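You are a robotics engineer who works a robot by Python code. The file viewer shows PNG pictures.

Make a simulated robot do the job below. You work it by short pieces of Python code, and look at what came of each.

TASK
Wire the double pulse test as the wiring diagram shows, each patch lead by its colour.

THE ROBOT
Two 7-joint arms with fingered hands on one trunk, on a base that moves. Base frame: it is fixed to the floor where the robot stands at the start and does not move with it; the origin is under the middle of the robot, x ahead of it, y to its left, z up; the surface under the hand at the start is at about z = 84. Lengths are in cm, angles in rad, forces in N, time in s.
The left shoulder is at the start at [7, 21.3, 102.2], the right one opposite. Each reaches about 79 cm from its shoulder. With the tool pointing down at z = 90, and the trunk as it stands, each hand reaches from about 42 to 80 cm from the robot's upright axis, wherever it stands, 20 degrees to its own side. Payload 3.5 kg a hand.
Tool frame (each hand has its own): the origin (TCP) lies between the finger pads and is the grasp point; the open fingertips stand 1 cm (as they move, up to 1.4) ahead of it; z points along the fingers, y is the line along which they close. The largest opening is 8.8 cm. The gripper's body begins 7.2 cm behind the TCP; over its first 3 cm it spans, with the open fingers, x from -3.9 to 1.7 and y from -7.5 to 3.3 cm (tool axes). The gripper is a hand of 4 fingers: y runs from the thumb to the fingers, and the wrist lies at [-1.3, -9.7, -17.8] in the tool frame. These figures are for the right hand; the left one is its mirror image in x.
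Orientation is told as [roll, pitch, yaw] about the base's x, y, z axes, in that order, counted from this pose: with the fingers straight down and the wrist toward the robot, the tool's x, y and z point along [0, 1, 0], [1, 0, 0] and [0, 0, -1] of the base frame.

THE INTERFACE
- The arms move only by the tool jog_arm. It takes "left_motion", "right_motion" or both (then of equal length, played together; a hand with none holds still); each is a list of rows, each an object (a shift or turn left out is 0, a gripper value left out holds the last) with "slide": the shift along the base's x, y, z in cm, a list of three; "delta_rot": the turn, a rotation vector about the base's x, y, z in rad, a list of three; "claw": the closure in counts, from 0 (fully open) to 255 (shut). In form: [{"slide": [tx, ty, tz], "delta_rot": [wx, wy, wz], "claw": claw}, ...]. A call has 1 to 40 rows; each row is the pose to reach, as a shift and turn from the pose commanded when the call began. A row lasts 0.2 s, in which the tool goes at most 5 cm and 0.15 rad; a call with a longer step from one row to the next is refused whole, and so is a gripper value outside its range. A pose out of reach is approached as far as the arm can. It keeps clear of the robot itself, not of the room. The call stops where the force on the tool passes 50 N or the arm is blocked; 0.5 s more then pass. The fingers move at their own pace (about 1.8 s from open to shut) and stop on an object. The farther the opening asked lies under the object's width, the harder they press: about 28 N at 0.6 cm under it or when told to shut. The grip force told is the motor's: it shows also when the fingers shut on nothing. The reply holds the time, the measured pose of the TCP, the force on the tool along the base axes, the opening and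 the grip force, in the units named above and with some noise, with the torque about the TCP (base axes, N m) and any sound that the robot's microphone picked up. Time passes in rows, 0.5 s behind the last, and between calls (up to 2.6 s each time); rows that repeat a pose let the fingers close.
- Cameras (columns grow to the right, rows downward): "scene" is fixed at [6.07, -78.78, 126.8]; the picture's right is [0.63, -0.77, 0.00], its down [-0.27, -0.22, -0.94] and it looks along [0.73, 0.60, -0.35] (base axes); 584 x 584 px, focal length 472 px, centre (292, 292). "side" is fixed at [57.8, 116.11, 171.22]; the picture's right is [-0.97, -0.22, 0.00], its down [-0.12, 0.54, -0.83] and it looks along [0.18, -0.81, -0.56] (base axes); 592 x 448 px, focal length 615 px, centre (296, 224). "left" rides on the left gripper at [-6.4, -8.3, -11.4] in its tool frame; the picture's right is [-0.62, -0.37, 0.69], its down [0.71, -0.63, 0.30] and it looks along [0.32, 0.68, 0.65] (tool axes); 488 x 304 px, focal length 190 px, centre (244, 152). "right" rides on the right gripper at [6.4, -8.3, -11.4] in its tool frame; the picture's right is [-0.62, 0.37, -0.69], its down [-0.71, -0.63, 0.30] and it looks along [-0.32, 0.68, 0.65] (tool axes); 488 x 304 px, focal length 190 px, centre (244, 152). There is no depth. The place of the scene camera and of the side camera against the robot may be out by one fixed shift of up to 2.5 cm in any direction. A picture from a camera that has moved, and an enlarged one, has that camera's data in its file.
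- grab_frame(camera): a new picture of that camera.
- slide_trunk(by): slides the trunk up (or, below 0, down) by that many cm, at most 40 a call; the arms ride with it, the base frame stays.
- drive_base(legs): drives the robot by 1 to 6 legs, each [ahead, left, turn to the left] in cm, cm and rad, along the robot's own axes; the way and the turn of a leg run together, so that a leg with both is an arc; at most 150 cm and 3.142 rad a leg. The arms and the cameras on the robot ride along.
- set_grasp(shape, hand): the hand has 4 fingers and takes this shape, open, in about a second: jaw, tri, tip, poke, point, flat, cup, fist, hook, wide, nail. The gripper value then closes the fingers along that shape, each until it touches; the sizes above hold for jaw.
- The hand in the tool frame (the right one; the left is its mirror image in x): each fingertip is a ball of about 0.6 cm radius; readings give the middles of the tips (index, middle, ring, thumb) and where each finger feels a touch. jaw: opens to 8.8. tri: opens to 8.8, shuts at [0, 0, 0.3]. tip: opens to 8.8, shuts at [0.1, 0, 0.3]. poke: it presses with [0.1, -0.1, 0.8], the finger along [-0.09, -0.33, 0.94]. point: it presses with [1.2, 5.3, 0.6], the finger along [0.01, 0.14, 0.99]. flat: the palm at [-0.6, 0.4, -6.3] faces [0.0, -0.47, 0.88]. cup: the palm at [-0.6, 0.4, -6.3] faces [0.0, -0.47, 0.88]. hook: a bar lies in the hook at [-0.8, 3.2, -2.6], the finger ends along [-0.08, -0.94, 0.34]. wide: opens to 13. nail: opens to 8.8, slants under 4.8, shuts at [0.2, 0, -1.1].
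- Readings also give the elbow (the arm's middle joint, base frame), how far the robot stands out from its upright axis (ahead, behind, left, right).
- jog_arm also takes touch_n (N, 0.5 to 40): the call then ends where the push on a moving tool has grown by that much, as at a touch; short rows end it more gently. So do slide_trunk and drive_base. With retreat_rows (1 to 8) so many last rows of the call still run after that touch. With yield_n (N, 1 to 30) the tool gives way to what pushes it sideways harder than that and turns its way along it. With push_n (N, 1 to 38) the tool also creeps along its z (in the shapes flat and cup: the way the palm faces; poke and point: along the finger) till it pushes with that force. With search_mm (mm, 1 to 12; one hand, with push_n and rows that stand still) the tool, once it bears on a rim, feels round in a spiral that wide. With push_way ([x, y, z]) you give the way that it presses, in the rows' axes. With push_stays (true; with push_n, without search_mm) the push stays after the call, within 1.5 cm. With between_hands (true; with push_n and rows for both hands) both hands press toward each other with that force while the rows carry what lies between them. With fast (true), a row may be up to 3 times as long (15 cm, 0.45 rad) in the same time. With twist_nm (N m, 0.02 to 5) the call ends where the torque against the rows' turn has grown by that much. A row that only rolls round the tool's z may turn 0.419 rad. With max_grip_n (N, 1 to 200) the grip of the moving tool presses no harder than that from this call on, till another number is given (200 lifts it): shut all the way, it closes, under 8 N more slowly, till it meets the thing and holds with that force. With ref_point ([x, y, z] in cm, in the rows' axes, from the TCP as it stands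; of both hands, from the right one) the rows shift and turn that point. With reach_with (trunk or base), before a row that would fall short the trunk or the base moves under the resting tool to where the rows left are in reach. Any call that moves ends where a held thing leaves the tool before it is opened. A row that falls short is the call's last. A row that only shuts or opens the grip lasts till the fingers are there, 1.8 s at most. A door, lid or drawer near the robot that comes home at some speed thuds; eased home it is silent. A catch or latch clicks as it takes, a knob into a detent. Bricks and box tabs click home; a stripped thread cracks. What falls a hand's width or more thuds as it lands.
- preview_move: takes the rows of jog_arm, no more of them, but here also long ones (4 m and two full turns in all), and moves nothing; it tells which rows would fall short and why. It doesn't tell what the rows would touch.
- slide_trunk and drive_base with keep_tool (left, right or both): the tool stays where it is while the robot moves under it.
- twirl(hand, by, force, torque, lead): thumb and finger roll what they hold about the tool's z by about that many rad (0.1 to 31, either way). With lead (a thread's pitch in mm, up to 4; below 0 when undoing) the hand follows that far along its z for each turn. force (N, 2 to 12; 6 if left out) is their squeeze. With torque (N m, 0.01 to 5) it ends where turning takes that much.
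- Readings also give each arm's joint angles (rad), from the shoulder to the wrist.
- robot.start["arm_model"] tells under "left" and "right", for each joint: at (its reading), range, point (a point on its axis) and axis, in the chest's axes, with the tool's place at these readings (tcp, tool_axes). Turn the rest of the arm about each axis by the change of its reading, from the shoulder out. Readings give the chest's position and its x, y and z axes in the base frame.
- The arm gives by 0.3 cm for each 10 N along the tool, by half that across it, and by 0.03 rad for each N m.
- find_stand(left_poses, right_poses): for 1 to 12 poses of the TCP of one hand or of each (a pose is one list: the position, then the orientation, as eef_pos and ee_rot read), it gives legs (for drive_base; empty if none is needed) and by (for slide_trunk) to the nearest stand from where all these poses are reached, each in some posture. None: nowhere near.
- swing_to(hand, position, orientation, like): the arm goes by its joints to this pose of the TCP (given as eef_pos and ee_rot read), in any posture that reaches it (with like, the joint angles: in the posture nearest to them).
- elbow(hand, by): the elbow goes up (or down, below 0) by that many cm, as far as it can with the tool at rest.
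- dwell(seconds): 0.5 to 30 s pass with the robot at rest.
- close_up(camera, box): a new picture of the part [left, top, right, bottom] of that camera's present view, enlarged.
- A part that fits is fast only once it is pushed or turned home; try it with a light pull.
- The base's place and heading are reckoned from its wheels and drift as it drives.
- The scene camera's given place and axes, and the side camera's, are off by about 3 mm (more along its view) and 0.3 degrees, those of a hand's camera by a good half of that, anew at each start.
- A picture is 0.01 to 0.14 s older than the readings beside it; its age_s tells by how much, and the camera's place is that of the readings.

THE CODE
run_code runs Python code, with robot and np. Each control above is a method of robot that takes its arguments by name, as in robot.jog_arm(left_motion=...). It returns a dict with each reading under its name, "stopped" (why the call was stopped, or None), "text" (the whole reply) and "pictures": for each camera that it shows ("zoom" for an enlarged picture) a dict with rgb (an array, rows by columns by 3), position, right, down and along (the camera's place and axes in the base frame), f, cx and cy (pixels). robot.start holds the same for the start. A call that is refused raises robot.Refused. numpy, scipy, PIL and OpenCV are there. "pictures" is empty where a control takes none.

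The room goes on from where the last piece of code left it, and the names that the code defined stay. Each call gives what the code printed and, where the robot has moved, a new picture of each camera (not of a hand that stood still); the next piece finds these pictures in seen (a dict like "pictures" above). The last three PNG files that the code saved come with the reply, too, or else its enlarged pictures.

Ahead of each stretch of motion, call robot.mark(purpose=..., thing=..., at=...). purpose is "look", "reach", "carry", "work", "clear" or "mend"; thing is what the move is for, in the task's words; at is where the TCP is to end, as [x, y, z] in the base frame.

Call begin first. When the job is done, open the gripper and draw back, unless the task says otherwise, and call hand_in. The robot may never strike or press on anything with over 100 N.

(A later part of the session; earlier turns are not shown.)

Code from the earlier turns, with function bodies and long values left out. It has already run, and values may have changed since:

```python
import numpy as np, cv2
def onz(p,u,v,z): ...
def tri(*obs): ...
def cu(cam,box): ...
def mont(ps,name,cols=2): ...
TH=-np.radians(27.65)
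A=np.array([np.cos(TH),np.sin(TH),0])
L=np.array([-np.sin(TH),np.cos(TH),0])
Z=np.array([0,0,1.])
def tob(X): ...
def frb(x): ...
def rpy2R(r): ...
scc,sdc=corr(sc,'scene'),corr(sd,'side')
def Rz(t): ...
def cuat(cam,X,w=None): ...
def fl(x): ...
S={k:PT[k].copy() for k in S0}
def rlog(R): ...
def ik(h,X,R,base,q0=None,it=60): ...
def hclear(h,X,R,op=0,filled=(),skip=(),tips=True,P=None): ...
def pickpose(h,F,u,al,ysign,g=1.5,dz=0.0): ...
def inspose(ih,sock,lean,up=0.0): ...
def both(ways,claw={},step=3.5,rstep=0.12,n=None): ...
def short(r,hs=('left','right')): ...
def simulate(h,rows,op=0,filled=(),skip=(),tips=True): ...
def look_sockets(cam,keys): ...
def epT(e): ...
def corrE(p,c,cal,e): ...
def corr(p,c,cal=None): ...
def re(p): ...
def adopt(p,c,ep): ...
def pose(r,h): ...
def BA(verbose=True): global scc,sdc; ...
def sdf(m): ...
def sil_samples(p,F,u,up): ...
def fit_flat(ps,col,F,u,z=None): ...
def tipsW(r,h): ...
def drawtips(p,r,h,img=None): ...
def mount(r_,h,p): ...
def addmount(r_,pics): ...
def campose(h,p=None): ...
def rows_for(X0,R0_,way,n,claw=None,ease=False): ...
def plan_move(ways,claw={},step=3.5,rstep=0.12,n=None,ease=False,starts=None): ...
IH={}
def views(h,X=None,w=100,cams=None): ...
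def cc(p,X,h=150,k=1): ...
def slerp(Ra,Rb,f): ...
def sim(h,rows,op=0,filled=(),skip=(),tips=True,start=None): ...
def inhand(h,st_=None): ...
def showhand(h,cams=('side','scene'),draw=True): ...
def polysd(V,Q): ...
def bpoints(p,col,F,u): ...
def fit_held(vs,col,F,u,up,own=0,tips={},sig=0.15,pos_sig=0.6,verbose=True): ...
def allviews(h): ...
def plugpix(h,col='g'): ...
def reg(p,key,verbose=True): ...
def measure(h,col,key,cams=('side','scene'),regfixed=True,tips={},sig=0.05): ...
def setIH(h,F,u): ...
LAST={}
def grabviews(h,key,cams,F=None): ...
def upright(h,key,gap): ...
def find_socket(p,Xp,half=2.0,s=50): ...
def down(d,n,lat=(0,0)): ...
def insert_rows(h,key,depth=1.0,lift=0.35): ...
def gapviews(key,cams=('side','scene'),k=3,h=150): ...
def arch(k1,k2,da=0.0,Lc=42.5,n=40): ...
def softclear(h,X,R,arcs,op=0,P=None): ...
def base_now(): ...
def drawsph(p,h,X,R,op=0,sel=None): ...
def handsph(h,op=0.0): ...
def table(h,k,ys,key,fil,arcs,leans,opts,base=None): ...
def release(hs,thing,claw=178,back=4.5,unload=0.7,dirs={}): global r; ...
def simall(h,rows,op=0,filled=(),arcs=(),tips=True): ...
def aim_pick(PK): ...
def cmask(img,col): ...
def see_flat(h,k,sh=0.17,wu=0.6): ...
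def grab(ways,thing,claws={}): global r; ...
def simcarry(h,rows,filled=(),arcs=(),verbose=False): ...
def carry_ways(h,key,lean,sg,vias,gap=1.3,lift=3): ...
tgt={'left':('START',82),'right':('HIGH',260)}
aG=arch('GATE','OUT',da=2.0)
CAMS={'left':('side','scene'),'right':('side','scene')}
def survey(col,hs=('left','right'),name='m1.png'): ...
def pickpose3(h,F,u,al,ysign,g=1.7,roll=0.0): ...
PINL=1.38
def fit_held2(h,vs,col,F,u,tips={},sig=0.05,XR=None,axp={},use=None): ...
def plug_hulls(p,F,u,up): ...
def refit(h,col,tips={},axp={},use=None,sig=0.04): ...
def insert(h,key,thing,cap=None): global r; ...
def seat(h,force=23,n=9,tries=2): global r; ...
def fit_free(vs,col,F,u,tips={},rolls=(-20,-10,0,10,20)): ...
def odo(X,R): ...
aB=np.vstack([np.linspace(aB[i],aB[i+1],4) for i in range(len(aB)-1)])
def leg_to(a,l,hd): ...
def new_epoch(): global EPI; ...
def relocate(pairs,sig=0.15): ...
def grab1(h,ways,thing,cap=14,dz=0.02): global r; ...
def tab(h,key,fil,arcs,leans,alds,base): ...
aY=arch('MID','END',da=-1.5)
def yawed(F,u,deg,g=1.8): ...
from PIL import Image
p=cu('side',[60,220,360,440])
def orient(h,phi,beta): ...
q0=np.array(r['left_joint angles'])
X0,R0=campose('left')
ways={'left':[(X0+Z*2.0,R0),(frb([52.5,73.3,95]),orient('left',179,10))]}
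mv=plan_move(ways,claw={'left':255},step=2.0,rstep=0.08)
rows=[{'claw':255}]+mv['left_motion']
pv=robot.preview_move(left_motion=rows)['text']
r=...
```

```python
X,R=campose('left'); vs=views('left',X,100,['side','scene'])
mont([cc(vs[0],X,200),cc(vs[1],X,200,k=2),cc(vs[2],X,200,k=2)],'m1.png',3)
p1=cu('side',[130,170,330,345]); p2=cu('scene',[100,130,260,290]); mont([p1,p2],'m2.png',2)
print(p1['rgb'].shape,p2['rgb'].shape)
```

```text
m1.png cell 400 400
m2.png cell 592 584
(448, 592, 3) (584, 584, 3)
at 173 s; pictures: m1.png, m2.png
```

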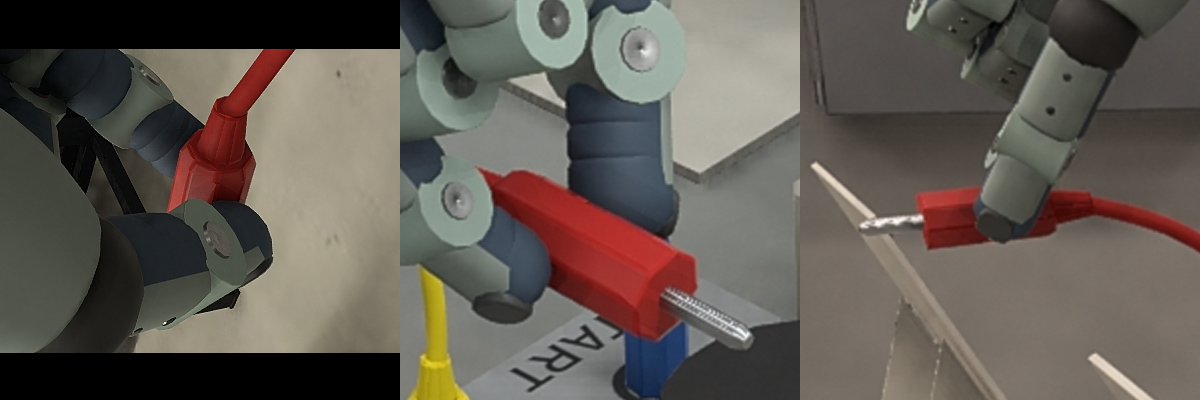

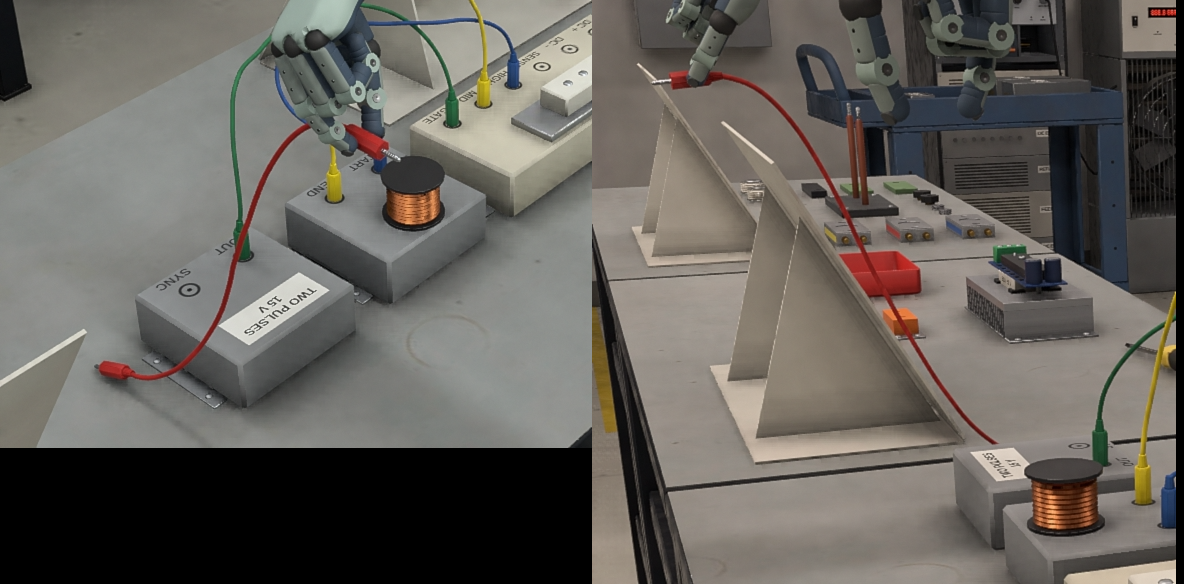

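```python
def ray(p,u,v):
    d=p['along']+p['right']*(u-p['cx'])/p['f']+p['down']*(v-p['cy'])/p['f']; return p['position'],d/np.linalg.norm(d)
pc2=corr(p2,'scene'); pc1=corr(p1,'side')
pts=[(721,76),(750,86),(780,110),(810,150),(838,203),(870,268),(900,328),(935,382),(970,421),(995,443)]
Pc=[]
for i,(u,v) in enumerate(pts):
    o,d=ray(pc2,u-592,v); ob,db=tob(o),np.array([d@A,d@L,d[2]]); l=73.7+2.5*i/9; t=(l-ob[1])/db[1]; Pc.append(ob+db*t)
Pc=np.array(Pc); print(Pc.round(1))
print('far plug',tob(onz(pc1,101,368,84.7)),tob(onz(pc1,132,375,85.0)))
def elas(th0,Lg,Lc=42.5,Hx=0,Vz=0,mp=8,n=60):
    # planar rod clamped at angle th0, weight 1 per cm, plug weight mp at the end, end force (Hx,Vz)
    ds=Lc/n; th=np.linspace(th0,-1.2,n); EI=Lg**3; s=(np.arange(n)+.5)*ds
    from scipy.optimize import minimize
    def E(th):
        d=np.diff(np.r_[th0,th]); d[0]*=2**.5; z=np.cumsum(np.sin(th))*ds; x=np.cumsum(np.cos(th))*ds
        return EI*(d@d)/ds/2+((Lc-s)*np.sin(th)).sum()*ds+mp*(z[-1]+1.8*np.sin(th[-1]))-Hx*x[-1]-Vz*z[-1]
    th=minimize(E,th,method='L-BFGS-B').x
    return np.r_[0,np.cumsum(np.cos(th))*ds],np.r_[0,np.cumsum(np.sin(th))*ds],th
for Lg in (8,10,12,14):
    for t0 in (0,30,55,80):
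        x,z,th=elas(np.radians(t0),Lg); print(Lg,t0,'end',round(x[-1],1),round(z[-1],1),round(np.degrees(th[-1])),'top',round(z.max(),1),'x at z=-5,-10',np.interp([5,10],-z[z.argmax():],x[z.argmax():]).round(1))
```

```text
[[ 54.3  73.7 118.8]
 [ 56.4  74.  118. ]
 [ 58.4  74.3 116.2]
 [ 60.4  74.5 113.1]
 [ 62.2  74.8 108.9]
 [ 64.3  75.1 103.6]
 [ 66.4  75.4  98.6]
 [ 69.   75.6  93.7]
 [ 71.8  75.9  90. ]
 [ 73.9  76.2  87.8]]
far plug [81.32 76.08 84.7 ] [78.46 75.17 85.  ]
8 0 end 4.8 -40.6 -90 top 0.0 x at z=-5,-10 [4.  4.6]
8 30 end 5.9 -39.2 -90 top 0.2 x at z=-5,-10 [5.1 5.7]
8 55 end 6.5 -37.9 -90 top 0.8 x at z=-5,-10 [5.8 6.3]
8 80 end 6.9 -36.4 -90 top 1.5 x at z=-5,-10 [6.3 6.7]
10 0 end 6.9 -39.8 -90 top 0.0 x at z=-5,-10 [5.1 6.2]
10 30 end 8.5 -37.8 -90 top 0.4 x at z=-5,-10 [6.8 7.8]
10 55 end 9.5 -35.9 -90 top 1.1 x at z=-5,-10 [7.9 8.8]
10 80 end 10.0 -33.8 -90 top 2.1 x at z=-5,-10 [8.6 9.4]
12 0 end 9.5 -38.8 -89 top 0.0 x at z=-5,-10 [6.1 7.7]
12 30 end 11.8 -36.2 -88 top 0.5 x at z=-5,-10 [ 8.4 10. ]
12 55 end 13.1 -33.6 -88 top 1.5 x at z=-5,-10 [10.1 11.4]
12 80 end 14.0 -30.7 -88 top 2.8 x at z=-5,-10 [11.2 12.4]
14 0 end 12.5 -37.7 -87 top 0.0 x at z=-5,-10 [7.1 9.3]
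14 30 end 15.6 -34.2 -85 top 0.6 x at z=-5,-10 [10.2 12.3]
14 55 end 17.5 -30.8 -84 top 1.9 x at z=-5,-10 [12.5 14.3]
14 80 end 18.7 -27.0 -83 top 3.6 x at z=-5,-10 [14.2 15.8]
at 173 s; pictures: none, as the robot has not moved
```

```python
q0=np.array(r['left_joint angles']); B=base_now(); print(B)
for ph in (178,165,150,135,120,105,92):
    best=[]
    for be in (5,15,25,35,45,55,65):
        z=128.5-0.075*be; off=7+be*0.05+2.0
        for a in (52,54,56,58):
            if a+off*np.cos(np.radians(ph-180))>67: continue
            for l in (50,58,66,73):
                if ph>160 and l<66: continue
                q,e,m,P=ik('left',frb([a,l,z]),orient('left',ph,be),B,q0,it=45)
                if e<0.1: best.append((round(m,2),be,a,l,round(z,1)))
    print(ph,sorted(best)[::-1][:7])
```

```text
(np.float64(14.864762058154527), np.float64(40.79738286893473), np.float64(-0.002173834945869202), np.float64(126.0))
Traceback (most recent call last):
  File "code116", line 10, in <module>
    q,e,m,P=ik('left',frb([a,l,z]),orient('left',ph,be),B,q0,it=45)
                      ~~~^^^^^^^^^
  File "code7", line 8, in frb
    def frb(x): return np.asarray(x,float)@B.T
                                           ^^^
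AttributeError: 'tuple' object has no attribute 'T'
at 173 s; pictures: none, as the robot has not moved
```

```python
B=np.stack([A,L,Z],1); print(B, tob(frb([1,2,3])))
import dis,types,builtins
def gl(code):
    s={i.argval for i in dis.get_instructions(code) if i.opname in('LOAD_GLOBAL','LOAD_NAME')}
    for c in code.co_consts:
        if isinstance(c,types.CodeType): s|=gl(c)
    return s
use={}
for n,f in list(globals().items()):
    if isinstance(f,types.FunctionType) and f.__code__.co_filename.startswith('code'):
        for g in gl(f.__code__):
            if g in globals() and not isinstance(globals()[g],(types.ModuleType,)) and (not callable(globals()[g]) or g in('ray','orient','elas','gl')): use.setdefault(g,[]).append(n)
for g,v in sorted(use.items()): print(g,v[:8])
```

```text
[[ 0.89  0.46  0.  ]
 [-0.46  0.89  0.  ]
 [ 0.    0.    1.  ]] [1. 2. 3.]
A ['carry_ways']
AM ['fk']
B ['tob', 'frb']
CAL ['corr', 'BA', 'corr0', 'adopt']
CAMS ['survey']
CT ['vcam', 'addmount', 'campose']
Cn ['ev']
EPI ['pose', 'corr', 'campose', 'rows_for', 'sim', 'down', 'insert_rows', 'release']
EPS ['pose', 'corr', 'BA', 'campose', 'rows_for', 'sim', 'down', 'insert_rows']
GT ['pickpose', 'fit_held2', 'pickpose3']
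IH ['inhand', 'setIH', 'aim_pick', 'simcarry', 'carry_ways', 'insert', 'orient']
KN2 ['BA']
L ['carry_ways', 'tab']
LAST ['upright', 'grabviews', 'refit', 'insert_rows', 'insert']
MF ['upright', 'refit', 'insert_rows']
MM ['fkj']
MS ['addmount']
OB2 ['BA']
OTH ['allviews']
PG ['see_flat', 'table']
PINL ['upright', 'fit_held2', 'refit', 'insert_rows', 'carry_ways']
PIV ['epT']
PT ['BA']
QH ['ik']
R0 ['rpy2R', 'R2rpy']
RNG ['look_opt', 'ik']
Rc ['ev']
S ['BA', 'clear', 'look_sockets', 'fit_flat', 'reg', 'measure', 'upright', 'grabviews']
S0 ['BA']
ST ['board_mosaic']
TH ['ik', 'base_now']
Z ['pickpose', 'inspose', 'fit_flat', 'upright', 'down', 'insert_rows', 'gapviews', 'release']
cen ['look_opt', 'res']
corners ['look_opt']
gl ['gl']
grid ['res']
nbw ['look_opt', 'res']
occ ['occd']
qn ['res']
r ['rows_to', 'both', 'simulate', 'base_now', 'release', 'grab', 'insert', 'seat']
ray ['onz', 'tri', 'onplane_tool']
robot ['cu', 'cuat', 'board_mosaic', 'campose', 'release', 'grab', 'insert', 'seat']
sc ['camname', 'BA']
scc ['cuat']
sd ['camname', 'BA']
sdc ['cuat']
st ['camtool']
tgt ['survey']
at 173 s; pictures: none, as the robot has not moved
```

```python
R0=np.array([[0,1,0],[1,0,0],[0,0,-1.]])
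print(np.degrees(rlog(rpy2R(r['left_ee_rot'])@campose('left')[1].T)))
q0=np.array(r['left_joint angles']); bs=base_now()
for ph in (178,165,150,135,120,105,92):
    best=[]
    for be in (5,15,25,35,45,55,65):
        z=128.5-0.075*be; off=7+be*0.05+2.0
        for a in (52,54,56,58):
            if a+off*np.cos(np.radians(ph-180))>67: continue
            for l in (50,58,66,73):
                if ph>160 and l<66: continue
                q,e,m,P=ik('left',frb([a,l,z]),orient('left',ph,be),bs,q0,it=45)
                if e<0.1: best.append((round(m,2),be,a,l,round(z,1)))
    print(ph,sorted(best)[::-1][:7])
```

```text
[-0.01  0.13 -0.25]
178 [(0.16, 25, 56, 73, 126.6), (0.16, 15, 52, 73, 127.4), (0.13, 25, 56, 66, 126.6), (0.13, 15, 54, 73, 127.4), (0.1, 25, 54, 73, 126.6), (0.1, 15, 56, 73, 127.4), (0.09, 25, 54, 66, 126.6)]
165 [(0.19, 15, 56, 73, 127.4), (0.12, 15, 54, 73, 127.4), (0.11, 5, 52, 73, 128.1), (0.1, 15, 54, 66, 127.4), (0.08, 25, 56, 66, 126.6), (0.08, 5, 54, 73, 128.1), (0.07, 25, 56, 73, 126.6)]
150 [(0.18, 5, 56, 73, 128.1), (0.16, 5, 58, 73, 128.1), (0.15, 15, 58, 66, 127.4), (0.14, 15, 58, 73, 127.4), (0.11, 5, 54, 73, 128.1), (0.1, 65, 56, 50, 123.6), (0.1, 25, 58, 58, 126.6)]
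135 [(0.17, 65, 58, 50, 123.6), (0.14, 65, 56, 50, 123.6), (0.14, 55, 58, 50, 124.4), (0.13, 5, 58, 66, 128.1), (0.12, 65, 58, 58, 123.6), (0.12, 55, 56, 50, 124.4), (0.12, 5, 58, 73, 128.1)]
120 [(0.19, 55, 58, 50, 124.4), (0.18, 65, 58, 50, 123.6), (0.17, 55, 56, 50, 124.4), (0.15, 65, 58, 66, 123.6), (0.15, 45, 58, 50, 125.1), (0.14, 55, 58, 58, 124.4), (0.14, 55, 54, 50, 124.4)]
105 [(0.25, 55, 58, 50, 124.4), (0.23, 65, 58, 66, 123.6), (0.22, 55, 56, 50, 124.4), (0.21, 55, 58, 58, 124.4), (0.21, 45, 58, 50, 125.1), (0.18, 65, 58, 73, 123.6), (0.18, 65, 58, 50, 123.6)]
92 [(0.27, 65, 58, 66, 123.6), (0.26, 55, 58, 58, 124.4), (0.25, 65, 58, 58, 123.6), (0.25, 55, 58, 50, 124.4), (0.24, 45, 58, 50, 125.1), (0.24, 45, 56, 50, 125.1), (0.23, 65, 58, 50, 123.6)]
at 173 s; pictures: none, as the robot has not moved
```

```python
wl=[(frb([a,l,z]),orient('left',ph,be)) for a,l,z,ph,be in [(53.5,73.3,127.3,175,14),(56,70,128.2,155,12),(57,62,128,130,18),(57,52,126.5,108,38),(56,42,125.5,92,55),(55.5,31,125.3,90,60)]]
Rup=Rz(TH)@R0
ways={'left':wl,'right':[(frb([55,-1,119]),Rup)]}
mv=plan_move(ways,step=2.4,rstep=0.09,ease=1); print(len(mv['left_motion']))
pv=robot.preview_move(**mv)['text']; print(pv[:600])
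```

```text
28
right hand would fall short: row 21, 22, 23, 24, 25, 26, 27, 28 (row 21: joint 1, 5 at its end (1 is at the shoulder); short by 0.5 cm and 0.0 rad; another posture of the arm reaches the last pose; with reach_with the robot looks for a place from which the rows are in reach)
left fingertips at the last pose, as now bent (base frame): [[64.7, 1.3, 125.1], [64.7, 4.4, 129.6], [65.3, 5.8, 129.6], [62.9, 2.4, 125.2]]
right fingertips at the last pose, as now bent (base frame): [[49.9, -27.1, 118.7], [47.7, -26.7, 123.1], [46.8, -27.8, 123.8], [46.5, -25.3, 118.9]]
at 173 s; pictures: scene, side
```

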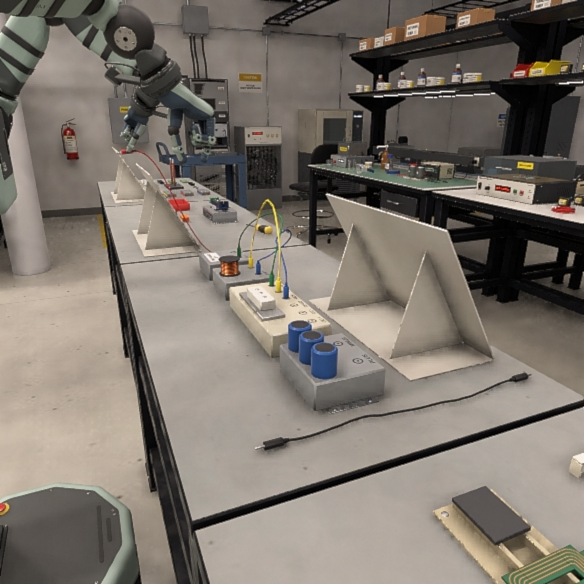

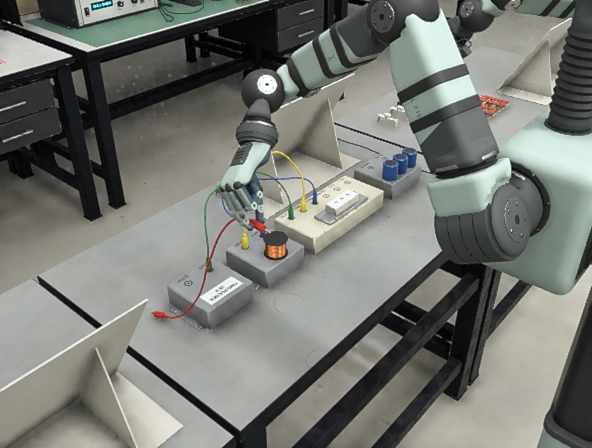

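```python
ways={'left':wl,'right':[(frb([56,0,108]),Rz(-0.1)@Rup)]}
mv=plan_move(ways,step=2.4,rstep=0.09,ease=1); print(len(mv['left_motion']))
pv=robot.preview_move(**mv)['text']; print(pv[:300])
if 'every row' in pv and 'short' not in pv:
    robot.mark(purpose='carry',thing='red patch lead',at=fl(wl[-1][0]))
    r=robot.jog_arm(**mv); short(r)
```

```text
28
every row is in reach
left fingertips at the last pose, as now bent (base frame): [[64.7, 1.3, 125.1], [64.7, 4.4, 129.6], [65.3, 5.8, 129.6], [62.9, 2.4, 125.2]]
right fingertips at the last pose, as now bent (base frame): [[51.2, -26.9, 107.7], [49.0, -26.3, 112.1], [48.0, -27.2, 112.8], [48.0, -2
t 179.7 stopped: None
  left [ 55.48  31.31 125.4 ] F [-0.1   0.62  0.6 ] w 1.05 grip 6.0 q [ 2.61  0.15  1.3   1.97  0.92 -0.15  0.55] tips [-0.09, 1.13, 0.31] [-0.04, -0.86, 0.27]
  right [ 55.92   0.16 108.14] F [-0.11  0.85 -0.5 ] w 2.63 grip 0.2 q [ 2.73  1.64  0.73  2.17  1.36  0.26 -0.97] tips [0.01, 1.91, 0.35] [-0.02, -1.94, 0.2]
  > left_touch: [[-0.06, 0.75, 0.3], -, -, [0.03, -0.37, 0.35]]
  > left joints allow a turn about the tool's z of: [4.189, -0.873]
  > right joints allow a turn about the tool's z of: [4.363, -3.491]
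at 180 s; pictures: scene, right, left, side
```

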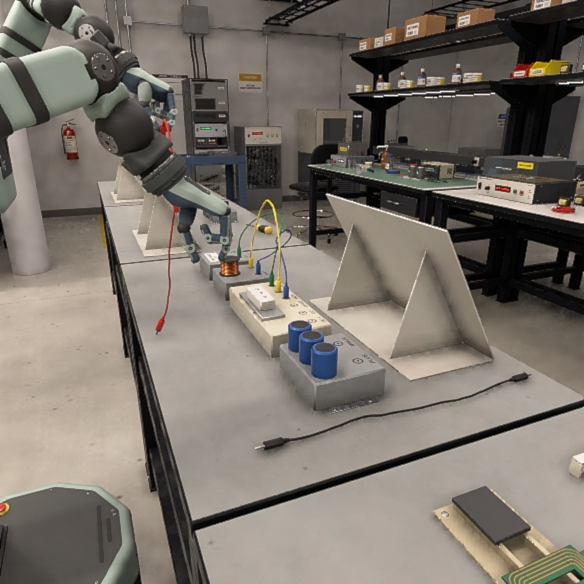

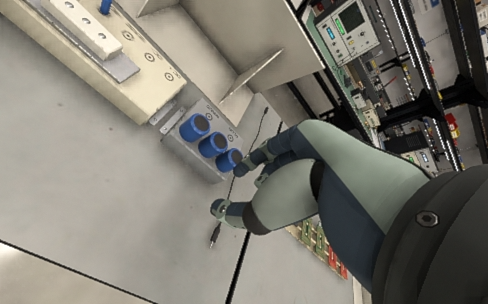

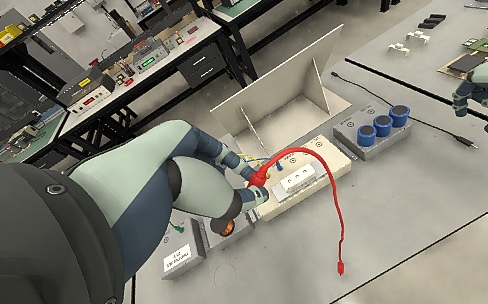

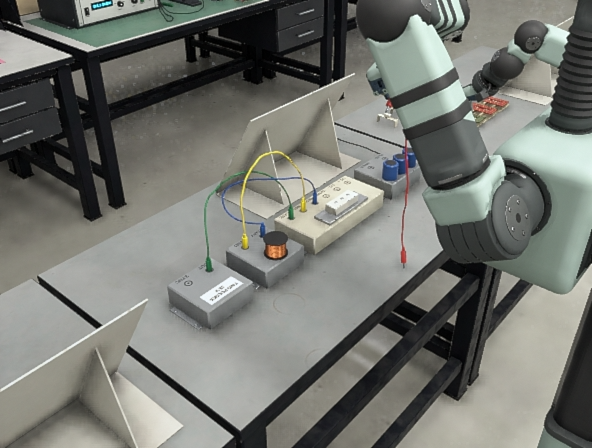

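```python
Xg,e=tri((scc,157,333),(sdc,403.5,268)); print(tob(Xg),e)
ps=[cuat('scene',Xg+Z*2),cuat('side',Xg+Z*2)]; mont(ps,'m1.png',2)
for bl in (11,14,17):
    X,R=inspose(IH['left'],S['DC+'],110,0); q,e,m,P=ik('left',X,R,(15,bl,0,126)); print(' DC+',bl,round(e,2),round(m,2),q.round(2))
    for az in (235,255,270):
        u=frb([np.cos(np.radians(az)),np.sin(np.radians(az)),0]); X,R,ih=pickpose('right',frb([55,-9,84.65]),u,np.radians(45),1,g=1.8); q,e,m,P=ik('right',X,R,(15,bl,0,126)); print(' pick',bl,az,round(e,2),round(m,2),q.round(2))
    X,R=inspose(ih,S['PLUS'],275,0); q,e,m,P=ik('right',X,R,(15,bl,0,126)); print(' PLUS',bl,round(e,2),round(m,2),q.round(2))
tab('left','DC+',('HIGH','MID','GATE','START'),[aG,aB,aY],[95,100,105,110,115,120,130,140,150,160,170],[37],(15,14,0,126))
```

```text
[50.3  28.55 84.36] [0.11, 0.11]
m1.png cell 592 584
 DC+ 11 0.0 0.46 [ 1.62  0.06  0.33  1.28 -0.29  0.54  0.44]
 pick 11 235 0.93 0.0 [ 1.5  -0.4   0.37  1.26  1.4  -0.2   0.41]
 pick 11 255 0.25 0.0 [ 1.54 -0.4   0.43  1.56  1.41  0.14  0.47]
 pick 11 270 0.13 0.0 [ 1.53 -0.4   0.42  1.74  1.44  0.38  0.51]
 PLUS 11 0.0 0.84 [ 1.48  0.45  0.41  0.87 -0.6  -0.31 -0.06]
 DC+ 14 0.0 0.39 [ 1.61 -0.02  0.35  1.24 -0.21  0.55  0.51]
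 pick 14 235 0.0 0.01 [ 1.55 -0.4   0.29  1.38  1.29 -0.2   0.48]
 pick 14 255 0.0 0.02 [ 1.57 -0.38  0.36  1.64  1.33  0.16  0.51]
 pick 14 270 0.0 0.01 [ 1.56 -0.39  0.33  1.81  1.36  0.42  0.55]
 PLUS 14 0.0 0.76 [ 1.44  0.5   0.45  0.79 -0.63 -0.4  -0.07]
 DC+ 17 0.0 0.34 [ 1.59 -0.06  0.42  1.19 -0.13  0.55  0.52]
 pick 17 235 0.0 0.07 [ 1.57 -0.33  0.28  1.45  1.26 -0.14  0.5 ]
 pick 17 255 0.0 0.08 [ 1.58 -0.32  0.32  1.7   1.3   0.22  0.53]
 pick 17 270 0.0 0.07 [ 1.56 -0.34  0.28  1.86  1.33  0.49  0.57]
 PLUS 17 0.0 0.64 [ 1.38  0.54  0.51  0.68 -0.65 -0.5  -0.07]
left DC+ ('HIGH', 'MID', 'GATE', 'START') 37 95:0.7mod/3.5 100:0.7mod/4.1 105:0.7mod/4.1 110:0.7mod/4.2 115:0.7mod/4.5 120:0.6mod/4.9 130:0.4mod/5.9 140:-0.0mod/7.1 150:0.2mod/8.4 160:0.6mod/9.6 170:0.6mod/10.2
at 180 s; pictures: m1.png
```

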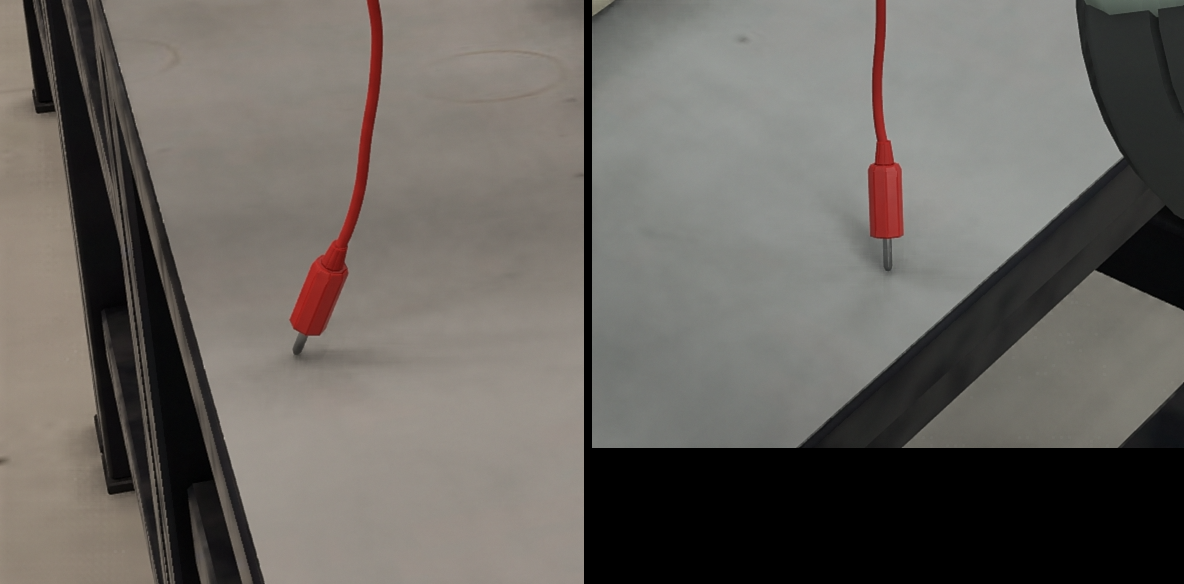

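```python
ways={'left':[(frb([57,28.5,127.6]),orient('left',90,61)),(frb([57.5,25,127.6]),orient('left',90,62))]}
mv=plan_move(ways,step=1.6,rstep=0.09,ease=1); print(len(mv['left_motion']))
pv=robot.preview_move(**mv)['text']; print(pv[:100])
if 'every row' in pv and 'short' not in pv:
    robot.mark(purpose='carry',thing='red patch lead',at=fl(frb([57.5,1,127.6])))
    r=robot.jog_arm(**mv); short(r,['left'])
    lg=leg_to(15.2,17,0); print(lg); r=robot.drive_base(legs=[lg]); new_epoch(); short(r); print(base_now())
```

```text
5
every row is in reach
left fingertips at the last pose, as now bent (base frame): [[63.6, -5.1, 127.
t 181.2 stopped: None
  left [ 57.52  25.31 127.49] F [ 0.79  0.86 -0.9 ] w 1.05 grip 5.7 q [ 2.59 -0.03  1.29  1.7   0.9  -0.22  0.51] tips [-0.09, 1.13, 0.31] [-0.04, -0.86, 0.27]
  > left_touch: [[-0.1, 0.78, 0.3], -, -, [0.02, -0.39, 0.26]]
  > left joints allow a turn about the tool's z of: [3.142, -0.524]
[0.618012286928582, -23.44744081464584, 0.002173834945869202]
t 183.3 stopped: None
  left [ 58.2    2.36 127.59] F [0.89 0.02 0.  ] w 1.05 grip 5.2 q [ 2.59 -0.02  1.29  1.7   0.9  -0.22  0.51] tips [-0.09, 1.13, 0.31] [-0.02, -0.95, 0.29]
  right [ 56.51 -22.82 108.3 ] F [ 0.84  0.55 -0.7 ] w 2.63 grip 0.0 q [ 2.73  1.63  0.73  2.17  1.36  0.26 -0.96] tips [0.01, 1.91, 0.35] [-0.02, -1.94, 0.2]
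  > left_touch: [[-0.09, 0.83, 0.27], -, -, [-0.13, -0.42, 0.25]]
(np.float64(15.17179956476562), np.float64(17.49919135179045), np.float64(0.0013146374614984024), np.float64(126.1))
at 183 s; pictures: scene, right, left, side
```

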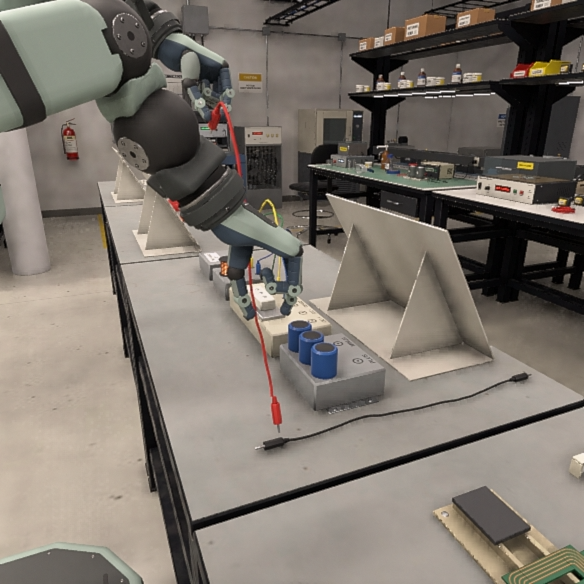

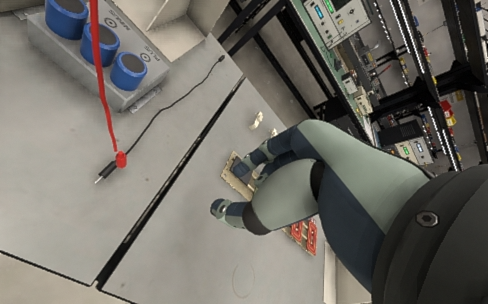

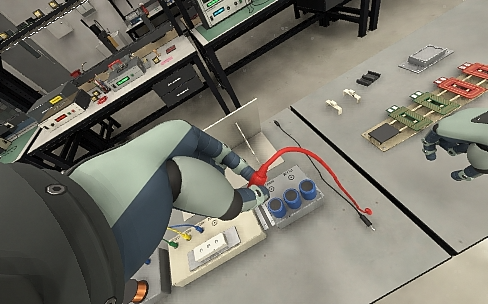

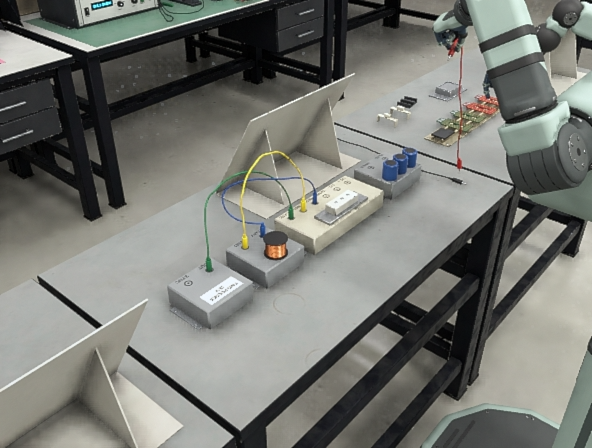

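```python
ps=[]
for c in ('scene','side'):
    p=robot.grab_frame(camera=c)['pictures'][c]; ps.append(p)
mont(ps,'m2.png',2)
o=look_sockets('left',['DC+','DC-','MINUS','PLUS']); o2=look_sockets('right',['MINUS','PLUS'])
mont([v[3] for v in o.values()]+[v[3] for v in o2.values()],'m1.png',6)
```

```text
m2.png cell 592 584
left DC+ 0 [-0.7   0.22  0.  ]
left DC- 0 [0.7 0.7 0. ]
left MINUS 0.73 [ 0.28 -0.11  0.  ]
left PLUS 0.8 [ 0.27 -0.11  0.  ]
right MINUS 0.8 [-0.15 -0.21  0.  ]
right PLUS 0.72 [-0.18 -0.21  0.  ]
m1.png cell 240 240
at 187 s; pictures: m2.png, m1.png
```

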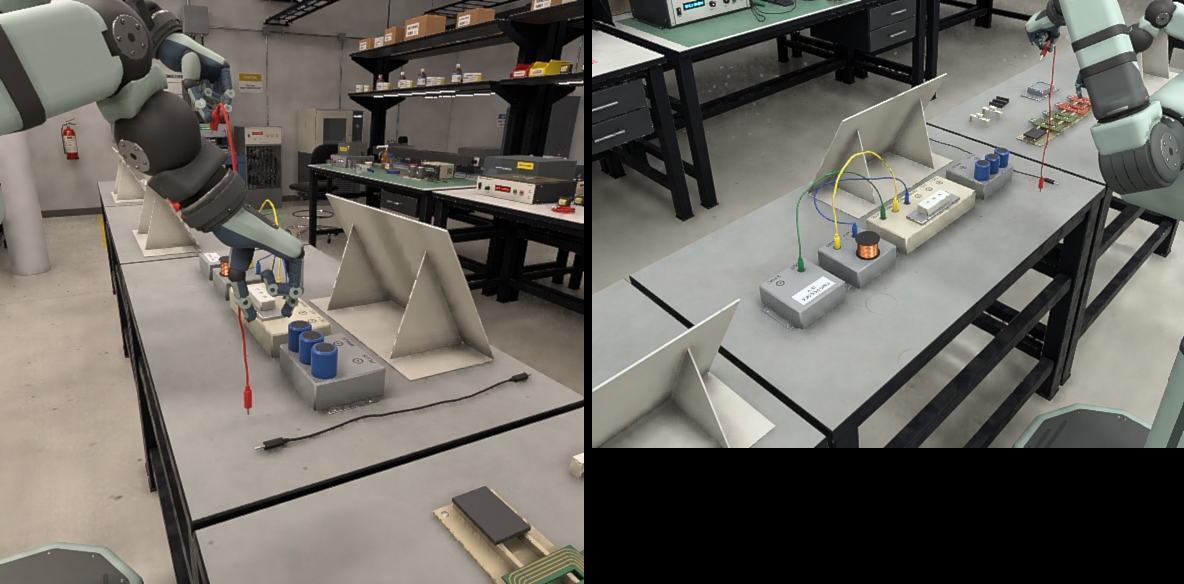

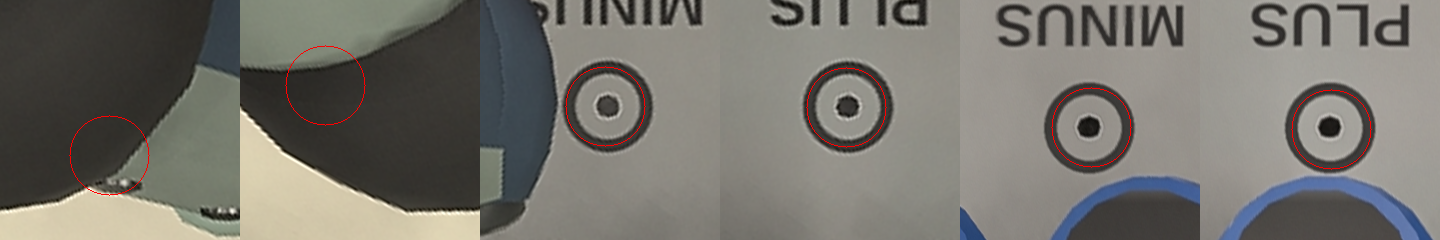

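```python
relocate([(v[1],S[k]) for oo in (o,o2) for k,v in oo.items() if v[2]>0.5])
Xg,e=tri((scc,248.5,414),(sdc,1040.5-592,192)); print(tob(Xg),e)
ps=[cuat('scene',Xg+Z*2),cuat('side',Xg+Z*2)]; mont([cc(p,Xg+Z*2,200) for p in ps],'m1.png',2)
X1,R1=inspose(IH['left'],S['DC+'],110,up=PINL+1.3); print(tob(X1))
wl=[(frb([a,l,z]),orient('left',ph,be)) for a,l,z,ph,be in [(57.5,3.5,124.5,90,62),(56.5,10,118.5,92,62),(57,17,111,95,64),(61,19.5,104.5,100,70),(69,16.5,100.5,106,80)]]+[(X1+frb([-2.5,0.8,3.8]),R1),(X1+frb([-0.3,0,1.2]),R1),(X1,R1)]
mv=plan_move({'left':wl},step=2.0,rstep=0.09,ease=1); print(len(mv['left_motion']))
print(robot.preview_move(**mv)['text'][:200]); fil=('HIGH','MID','GATE','START','END','OUT')
_=simcarry('left',mv['left_motion'],fil,[aG,aB,aY],True)
```

```text
drift step [-0.05  0.16] -0.01
[58.74 -7.8  85.  ] [0.12, 0.12]
m1.png cell 400 400
[78.72 12.23 93.68]
27
every row is in reach
left fingertips at the last pose, as now bent (base frame): [[76.4, -26.1, 93.4], [75.8, -21.3, 95.9], [75.8, -20.0, 95.1], [74.5, -25.7, 93.4]]
33.3ca/31.4ca/38.9 31.8ca/30.1ca/37.4 30.6ca/29.0ca/35.6 29.5ca/28.1ca/33.9 28.5ca/27.2ca/32.2 27.5ca/26.5ca/30.4 26.5ca/25.6ca/28.5 25.6ca/24.0mo/26.6 23.8mo/22.3mo/24.8 22.1mo/20.8mo/23.1 19.9mo/18.6mo/21.1 17.6mo/16.4mo/19.1 15.4mo/14.2mo/17.3 13.4mo/12.1mo/15.6 11.7mo/10.1mo/14.1 10.1mo/8.3mo/12.8 8.9mo/6.7mo/11.3 8.0mo/5.5mo/9.9 7.5mo/5.1mo/8.8 6.7mo/5.1mo/7.9 6.0mo/5.4mo/7.2 5.6mo/5.2mo/6.5 5.4mo/4.8bo/6.0 4.8mo/3.8bo/5.5 4.4mo/3.0bo/5.1 4.1mo/2.1bo/5.0 3.6mo/1.2bo/4.8
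at 188 s; pictures: scene, right, left, side, m1.png
```

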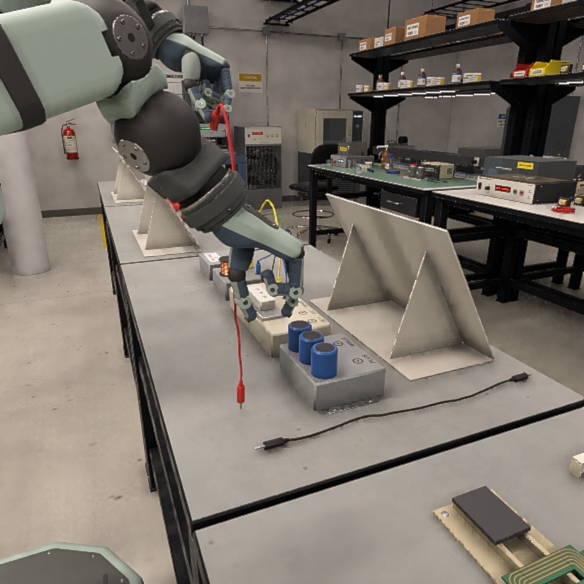

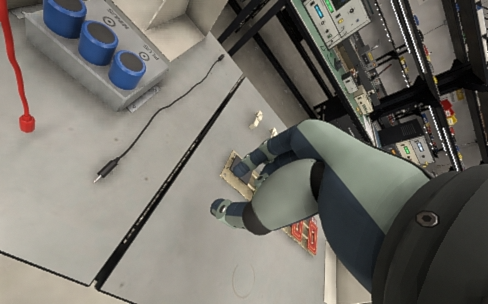

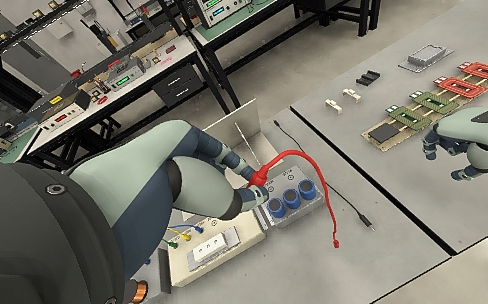

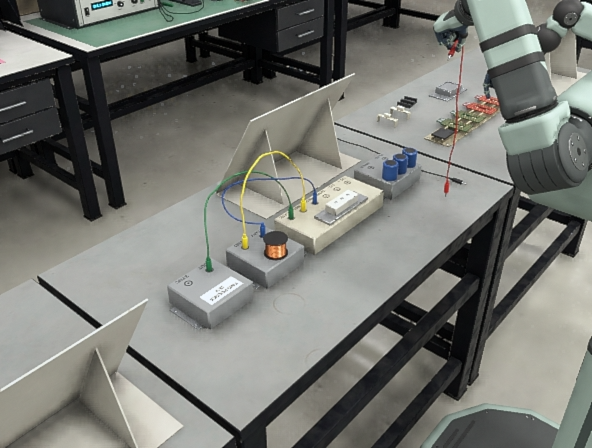

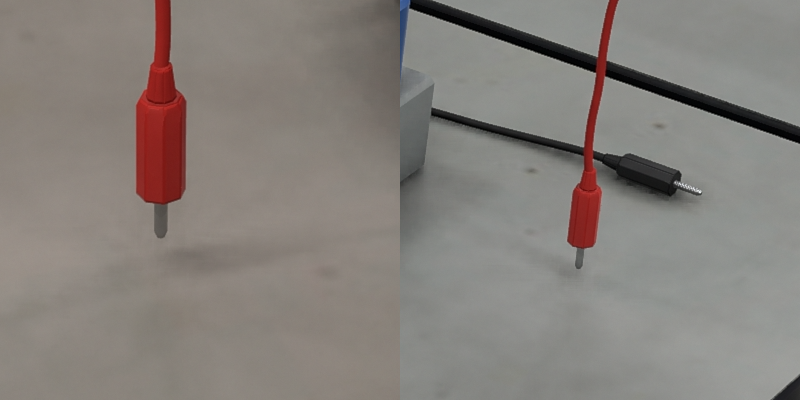

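```python
wl=[(frb([a,l,z]),orient('left',ph,be)) for a,l,z,ph,be in [(57.6,4.5,126.3,90,62),(56.8,9.5,124,90,63),(56.5,14.5,120,91,66),(57,18.5,113,94,73),(61.5,20,105.5,99,83),(69.5,17.5,100.5,105,89)]]+[(X1+frb([-2.5,1.5,3.6]),R1),(X1+frb([-0.3,0.2,1.2]),R1),(X1,R1)]
mv=plan_move({'left':wl},step=1.9,rstep=0.09,ease=1); print(len(mv['left_motion']))
pv=robot.preview_move(**mv)['text']; print(pv[:60])
_=simcarry('left',mv['left_motion'],fil,[aG,aB,aY],True)
if 'every row' in pv:
    robot.mark(purpose='carry',thing='red patch lead to DC+',at=fl(X1))
    r=robot.jog_arm(**mv); short(r,['left'])
    tgt['left']=('DC+',110); CAMS['left']=('scene','side'); survey('r',('left',))
```

```text
29
every row is in reach
left fingertips at the last pose, as n
34.1ca/32.3ca/38.8 33.5ca/31.8ca/37.3 33.0ca/31.4ca/35.8 32.6ca/31.1ca/34.2 31.9ca/30.5ca/32.5 31.1ca/29.9ca/30.7 30.5ca/28.7mo/29.0 28.7mo/26.9mo/27.2 26.8mo/25.0mo/25.3 24.9mo/23.3mo/23.6 23.0mo/21.4mo/21.8 20.8mo/19.2mo/19.9 18.6mo/17.0mo/18.1 16.4mo/14.9mo/16.4 14.4mo/12.8mo/14.8 12.6mo/10.8mo/13.4 11.0mo/9.0mo/12.0 9.5mo/7.3mo/10.7 8.3mo/5.8mo/9.2 7.5mo/5.0mo/7.9 6.8mo/4.7mo/7.2 6.1mo/4.7mo/6.6 5.5mo/4.9mo/6.1 5.3mo/4.8mo/5.7 5.0mo/4.5bo/5.3 4.5mo/3.6bo/5.0 4.2mo/2.8bo/4.9 4.0mo/2.0bo/4.8 3.6mo/1.2bo/4.8
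t 194.6 stopped: None
  left [78.59 12.34 93.49] F [-0.27  0.31  1.  ] w 1.03 grip 5.7 q [ 1.45  0.22  0.96  1.29 -0.02  0.54 -0.03] tips [-0.09, 1.13, 0.31] [-0.03, -0.93, 0.23]
  > left_touch: [[-0.09, 0.81, 0.22], -, -, [-0.05, -0.4, 0.35]]
  > left joints allow a turn about the tool's z of: [1.047, -1.222]
  left DC+ match 0.65 cam shift [0.07 0.05]
left tip-socket [-0.27  1.06  1.5 ] tilt [-9.55 17.46] off [-0.05 -0.02  0.01 -0.    0.    0.  ] in hand [1.49 0.15 0.89] [ 0.96 -0.05  0.29]
m1.png cell 300 300
at 195 s; pictures: scene, left, side, m1.png
```

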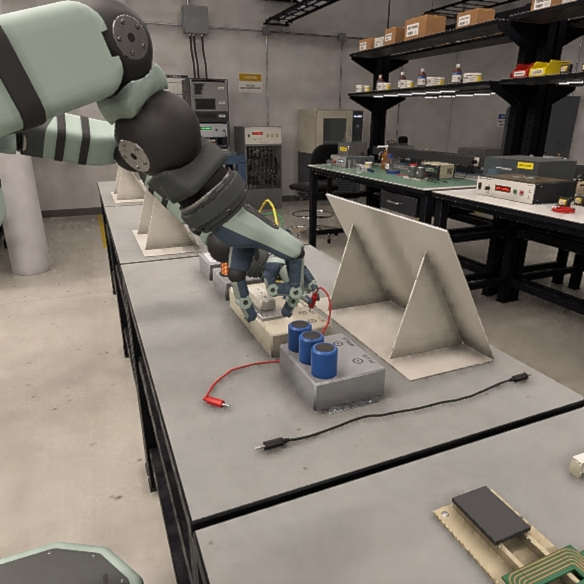

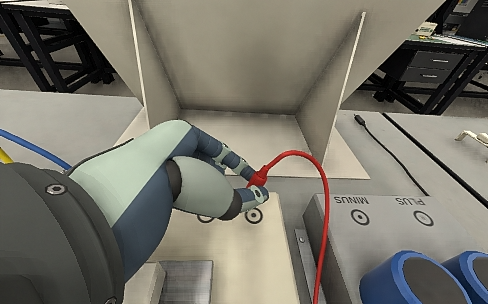

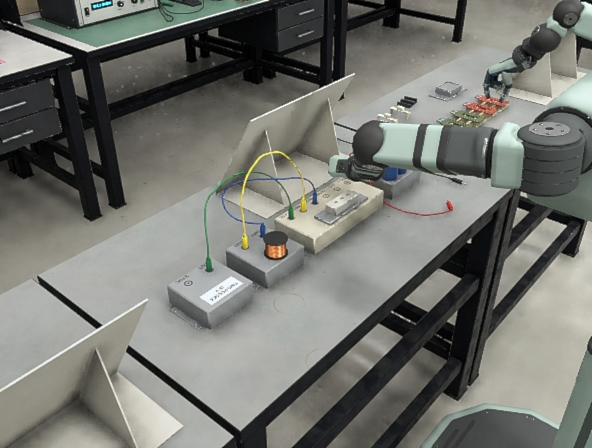

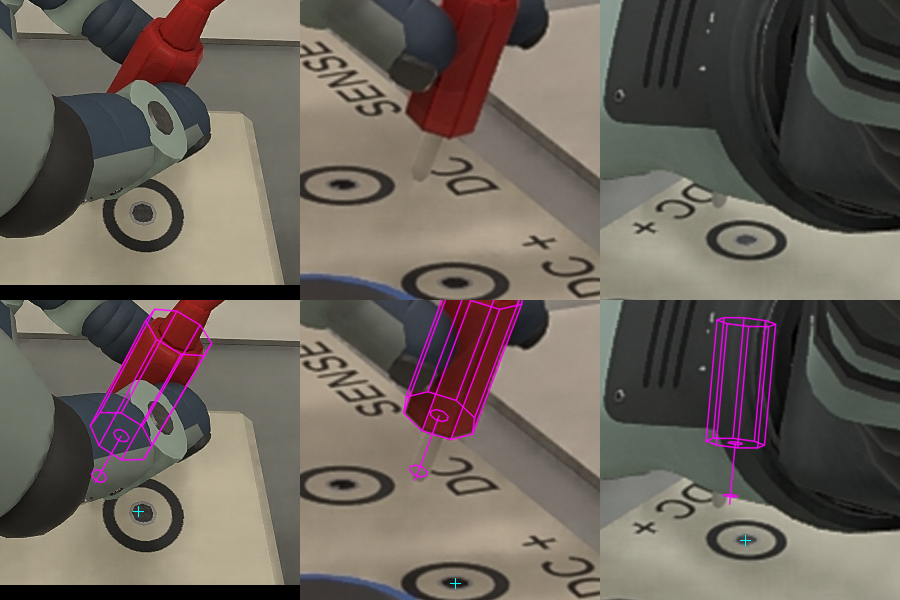

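```python
vs=LAST['left']['vs']
raw,ims=refit('left','r',tips={1:(120,179),2:(119,203)})
mont([cv2.resize(i,None,fx=2,fy=2,interpolation=cv2.INTER_CUBIC) for i in raw+ims],'m1.png',3)
ih=LAST['left']['IH']
for ln in range(70,200,10):
    X2,R2=inspose(ih,S['DC+'],ln,up=0.3); c=hclear('left',X2,R2,0.0,fil,tips=False); print(ln,round(c[0],1),c[1],end=' | ')
```

```text
left tip-socket [-0.1   1.17  1.48] tilt [-7.1  18.84] off [-0.01  0.02  0.    0.01 -0.02 -0.02] in hand [1.52 0.28 0.88] [ 0.96 -0.    0.28]
m1.png cell 600 600
70 -3.2 HIGH | 80 -1.6 mod | 90 -2.7 mod | 100 -2.7 mod | 110 -2.6 mod | 120 -2.1 mod | 130 -1.8 mod | 140 -1.5 mod | 150 -0.5 mod | 160 -0.4 mod | 170 -0.1 mod | 180 0.0 box | 190 -1.4 cap |
at 195 s; pictures: m1.png
```

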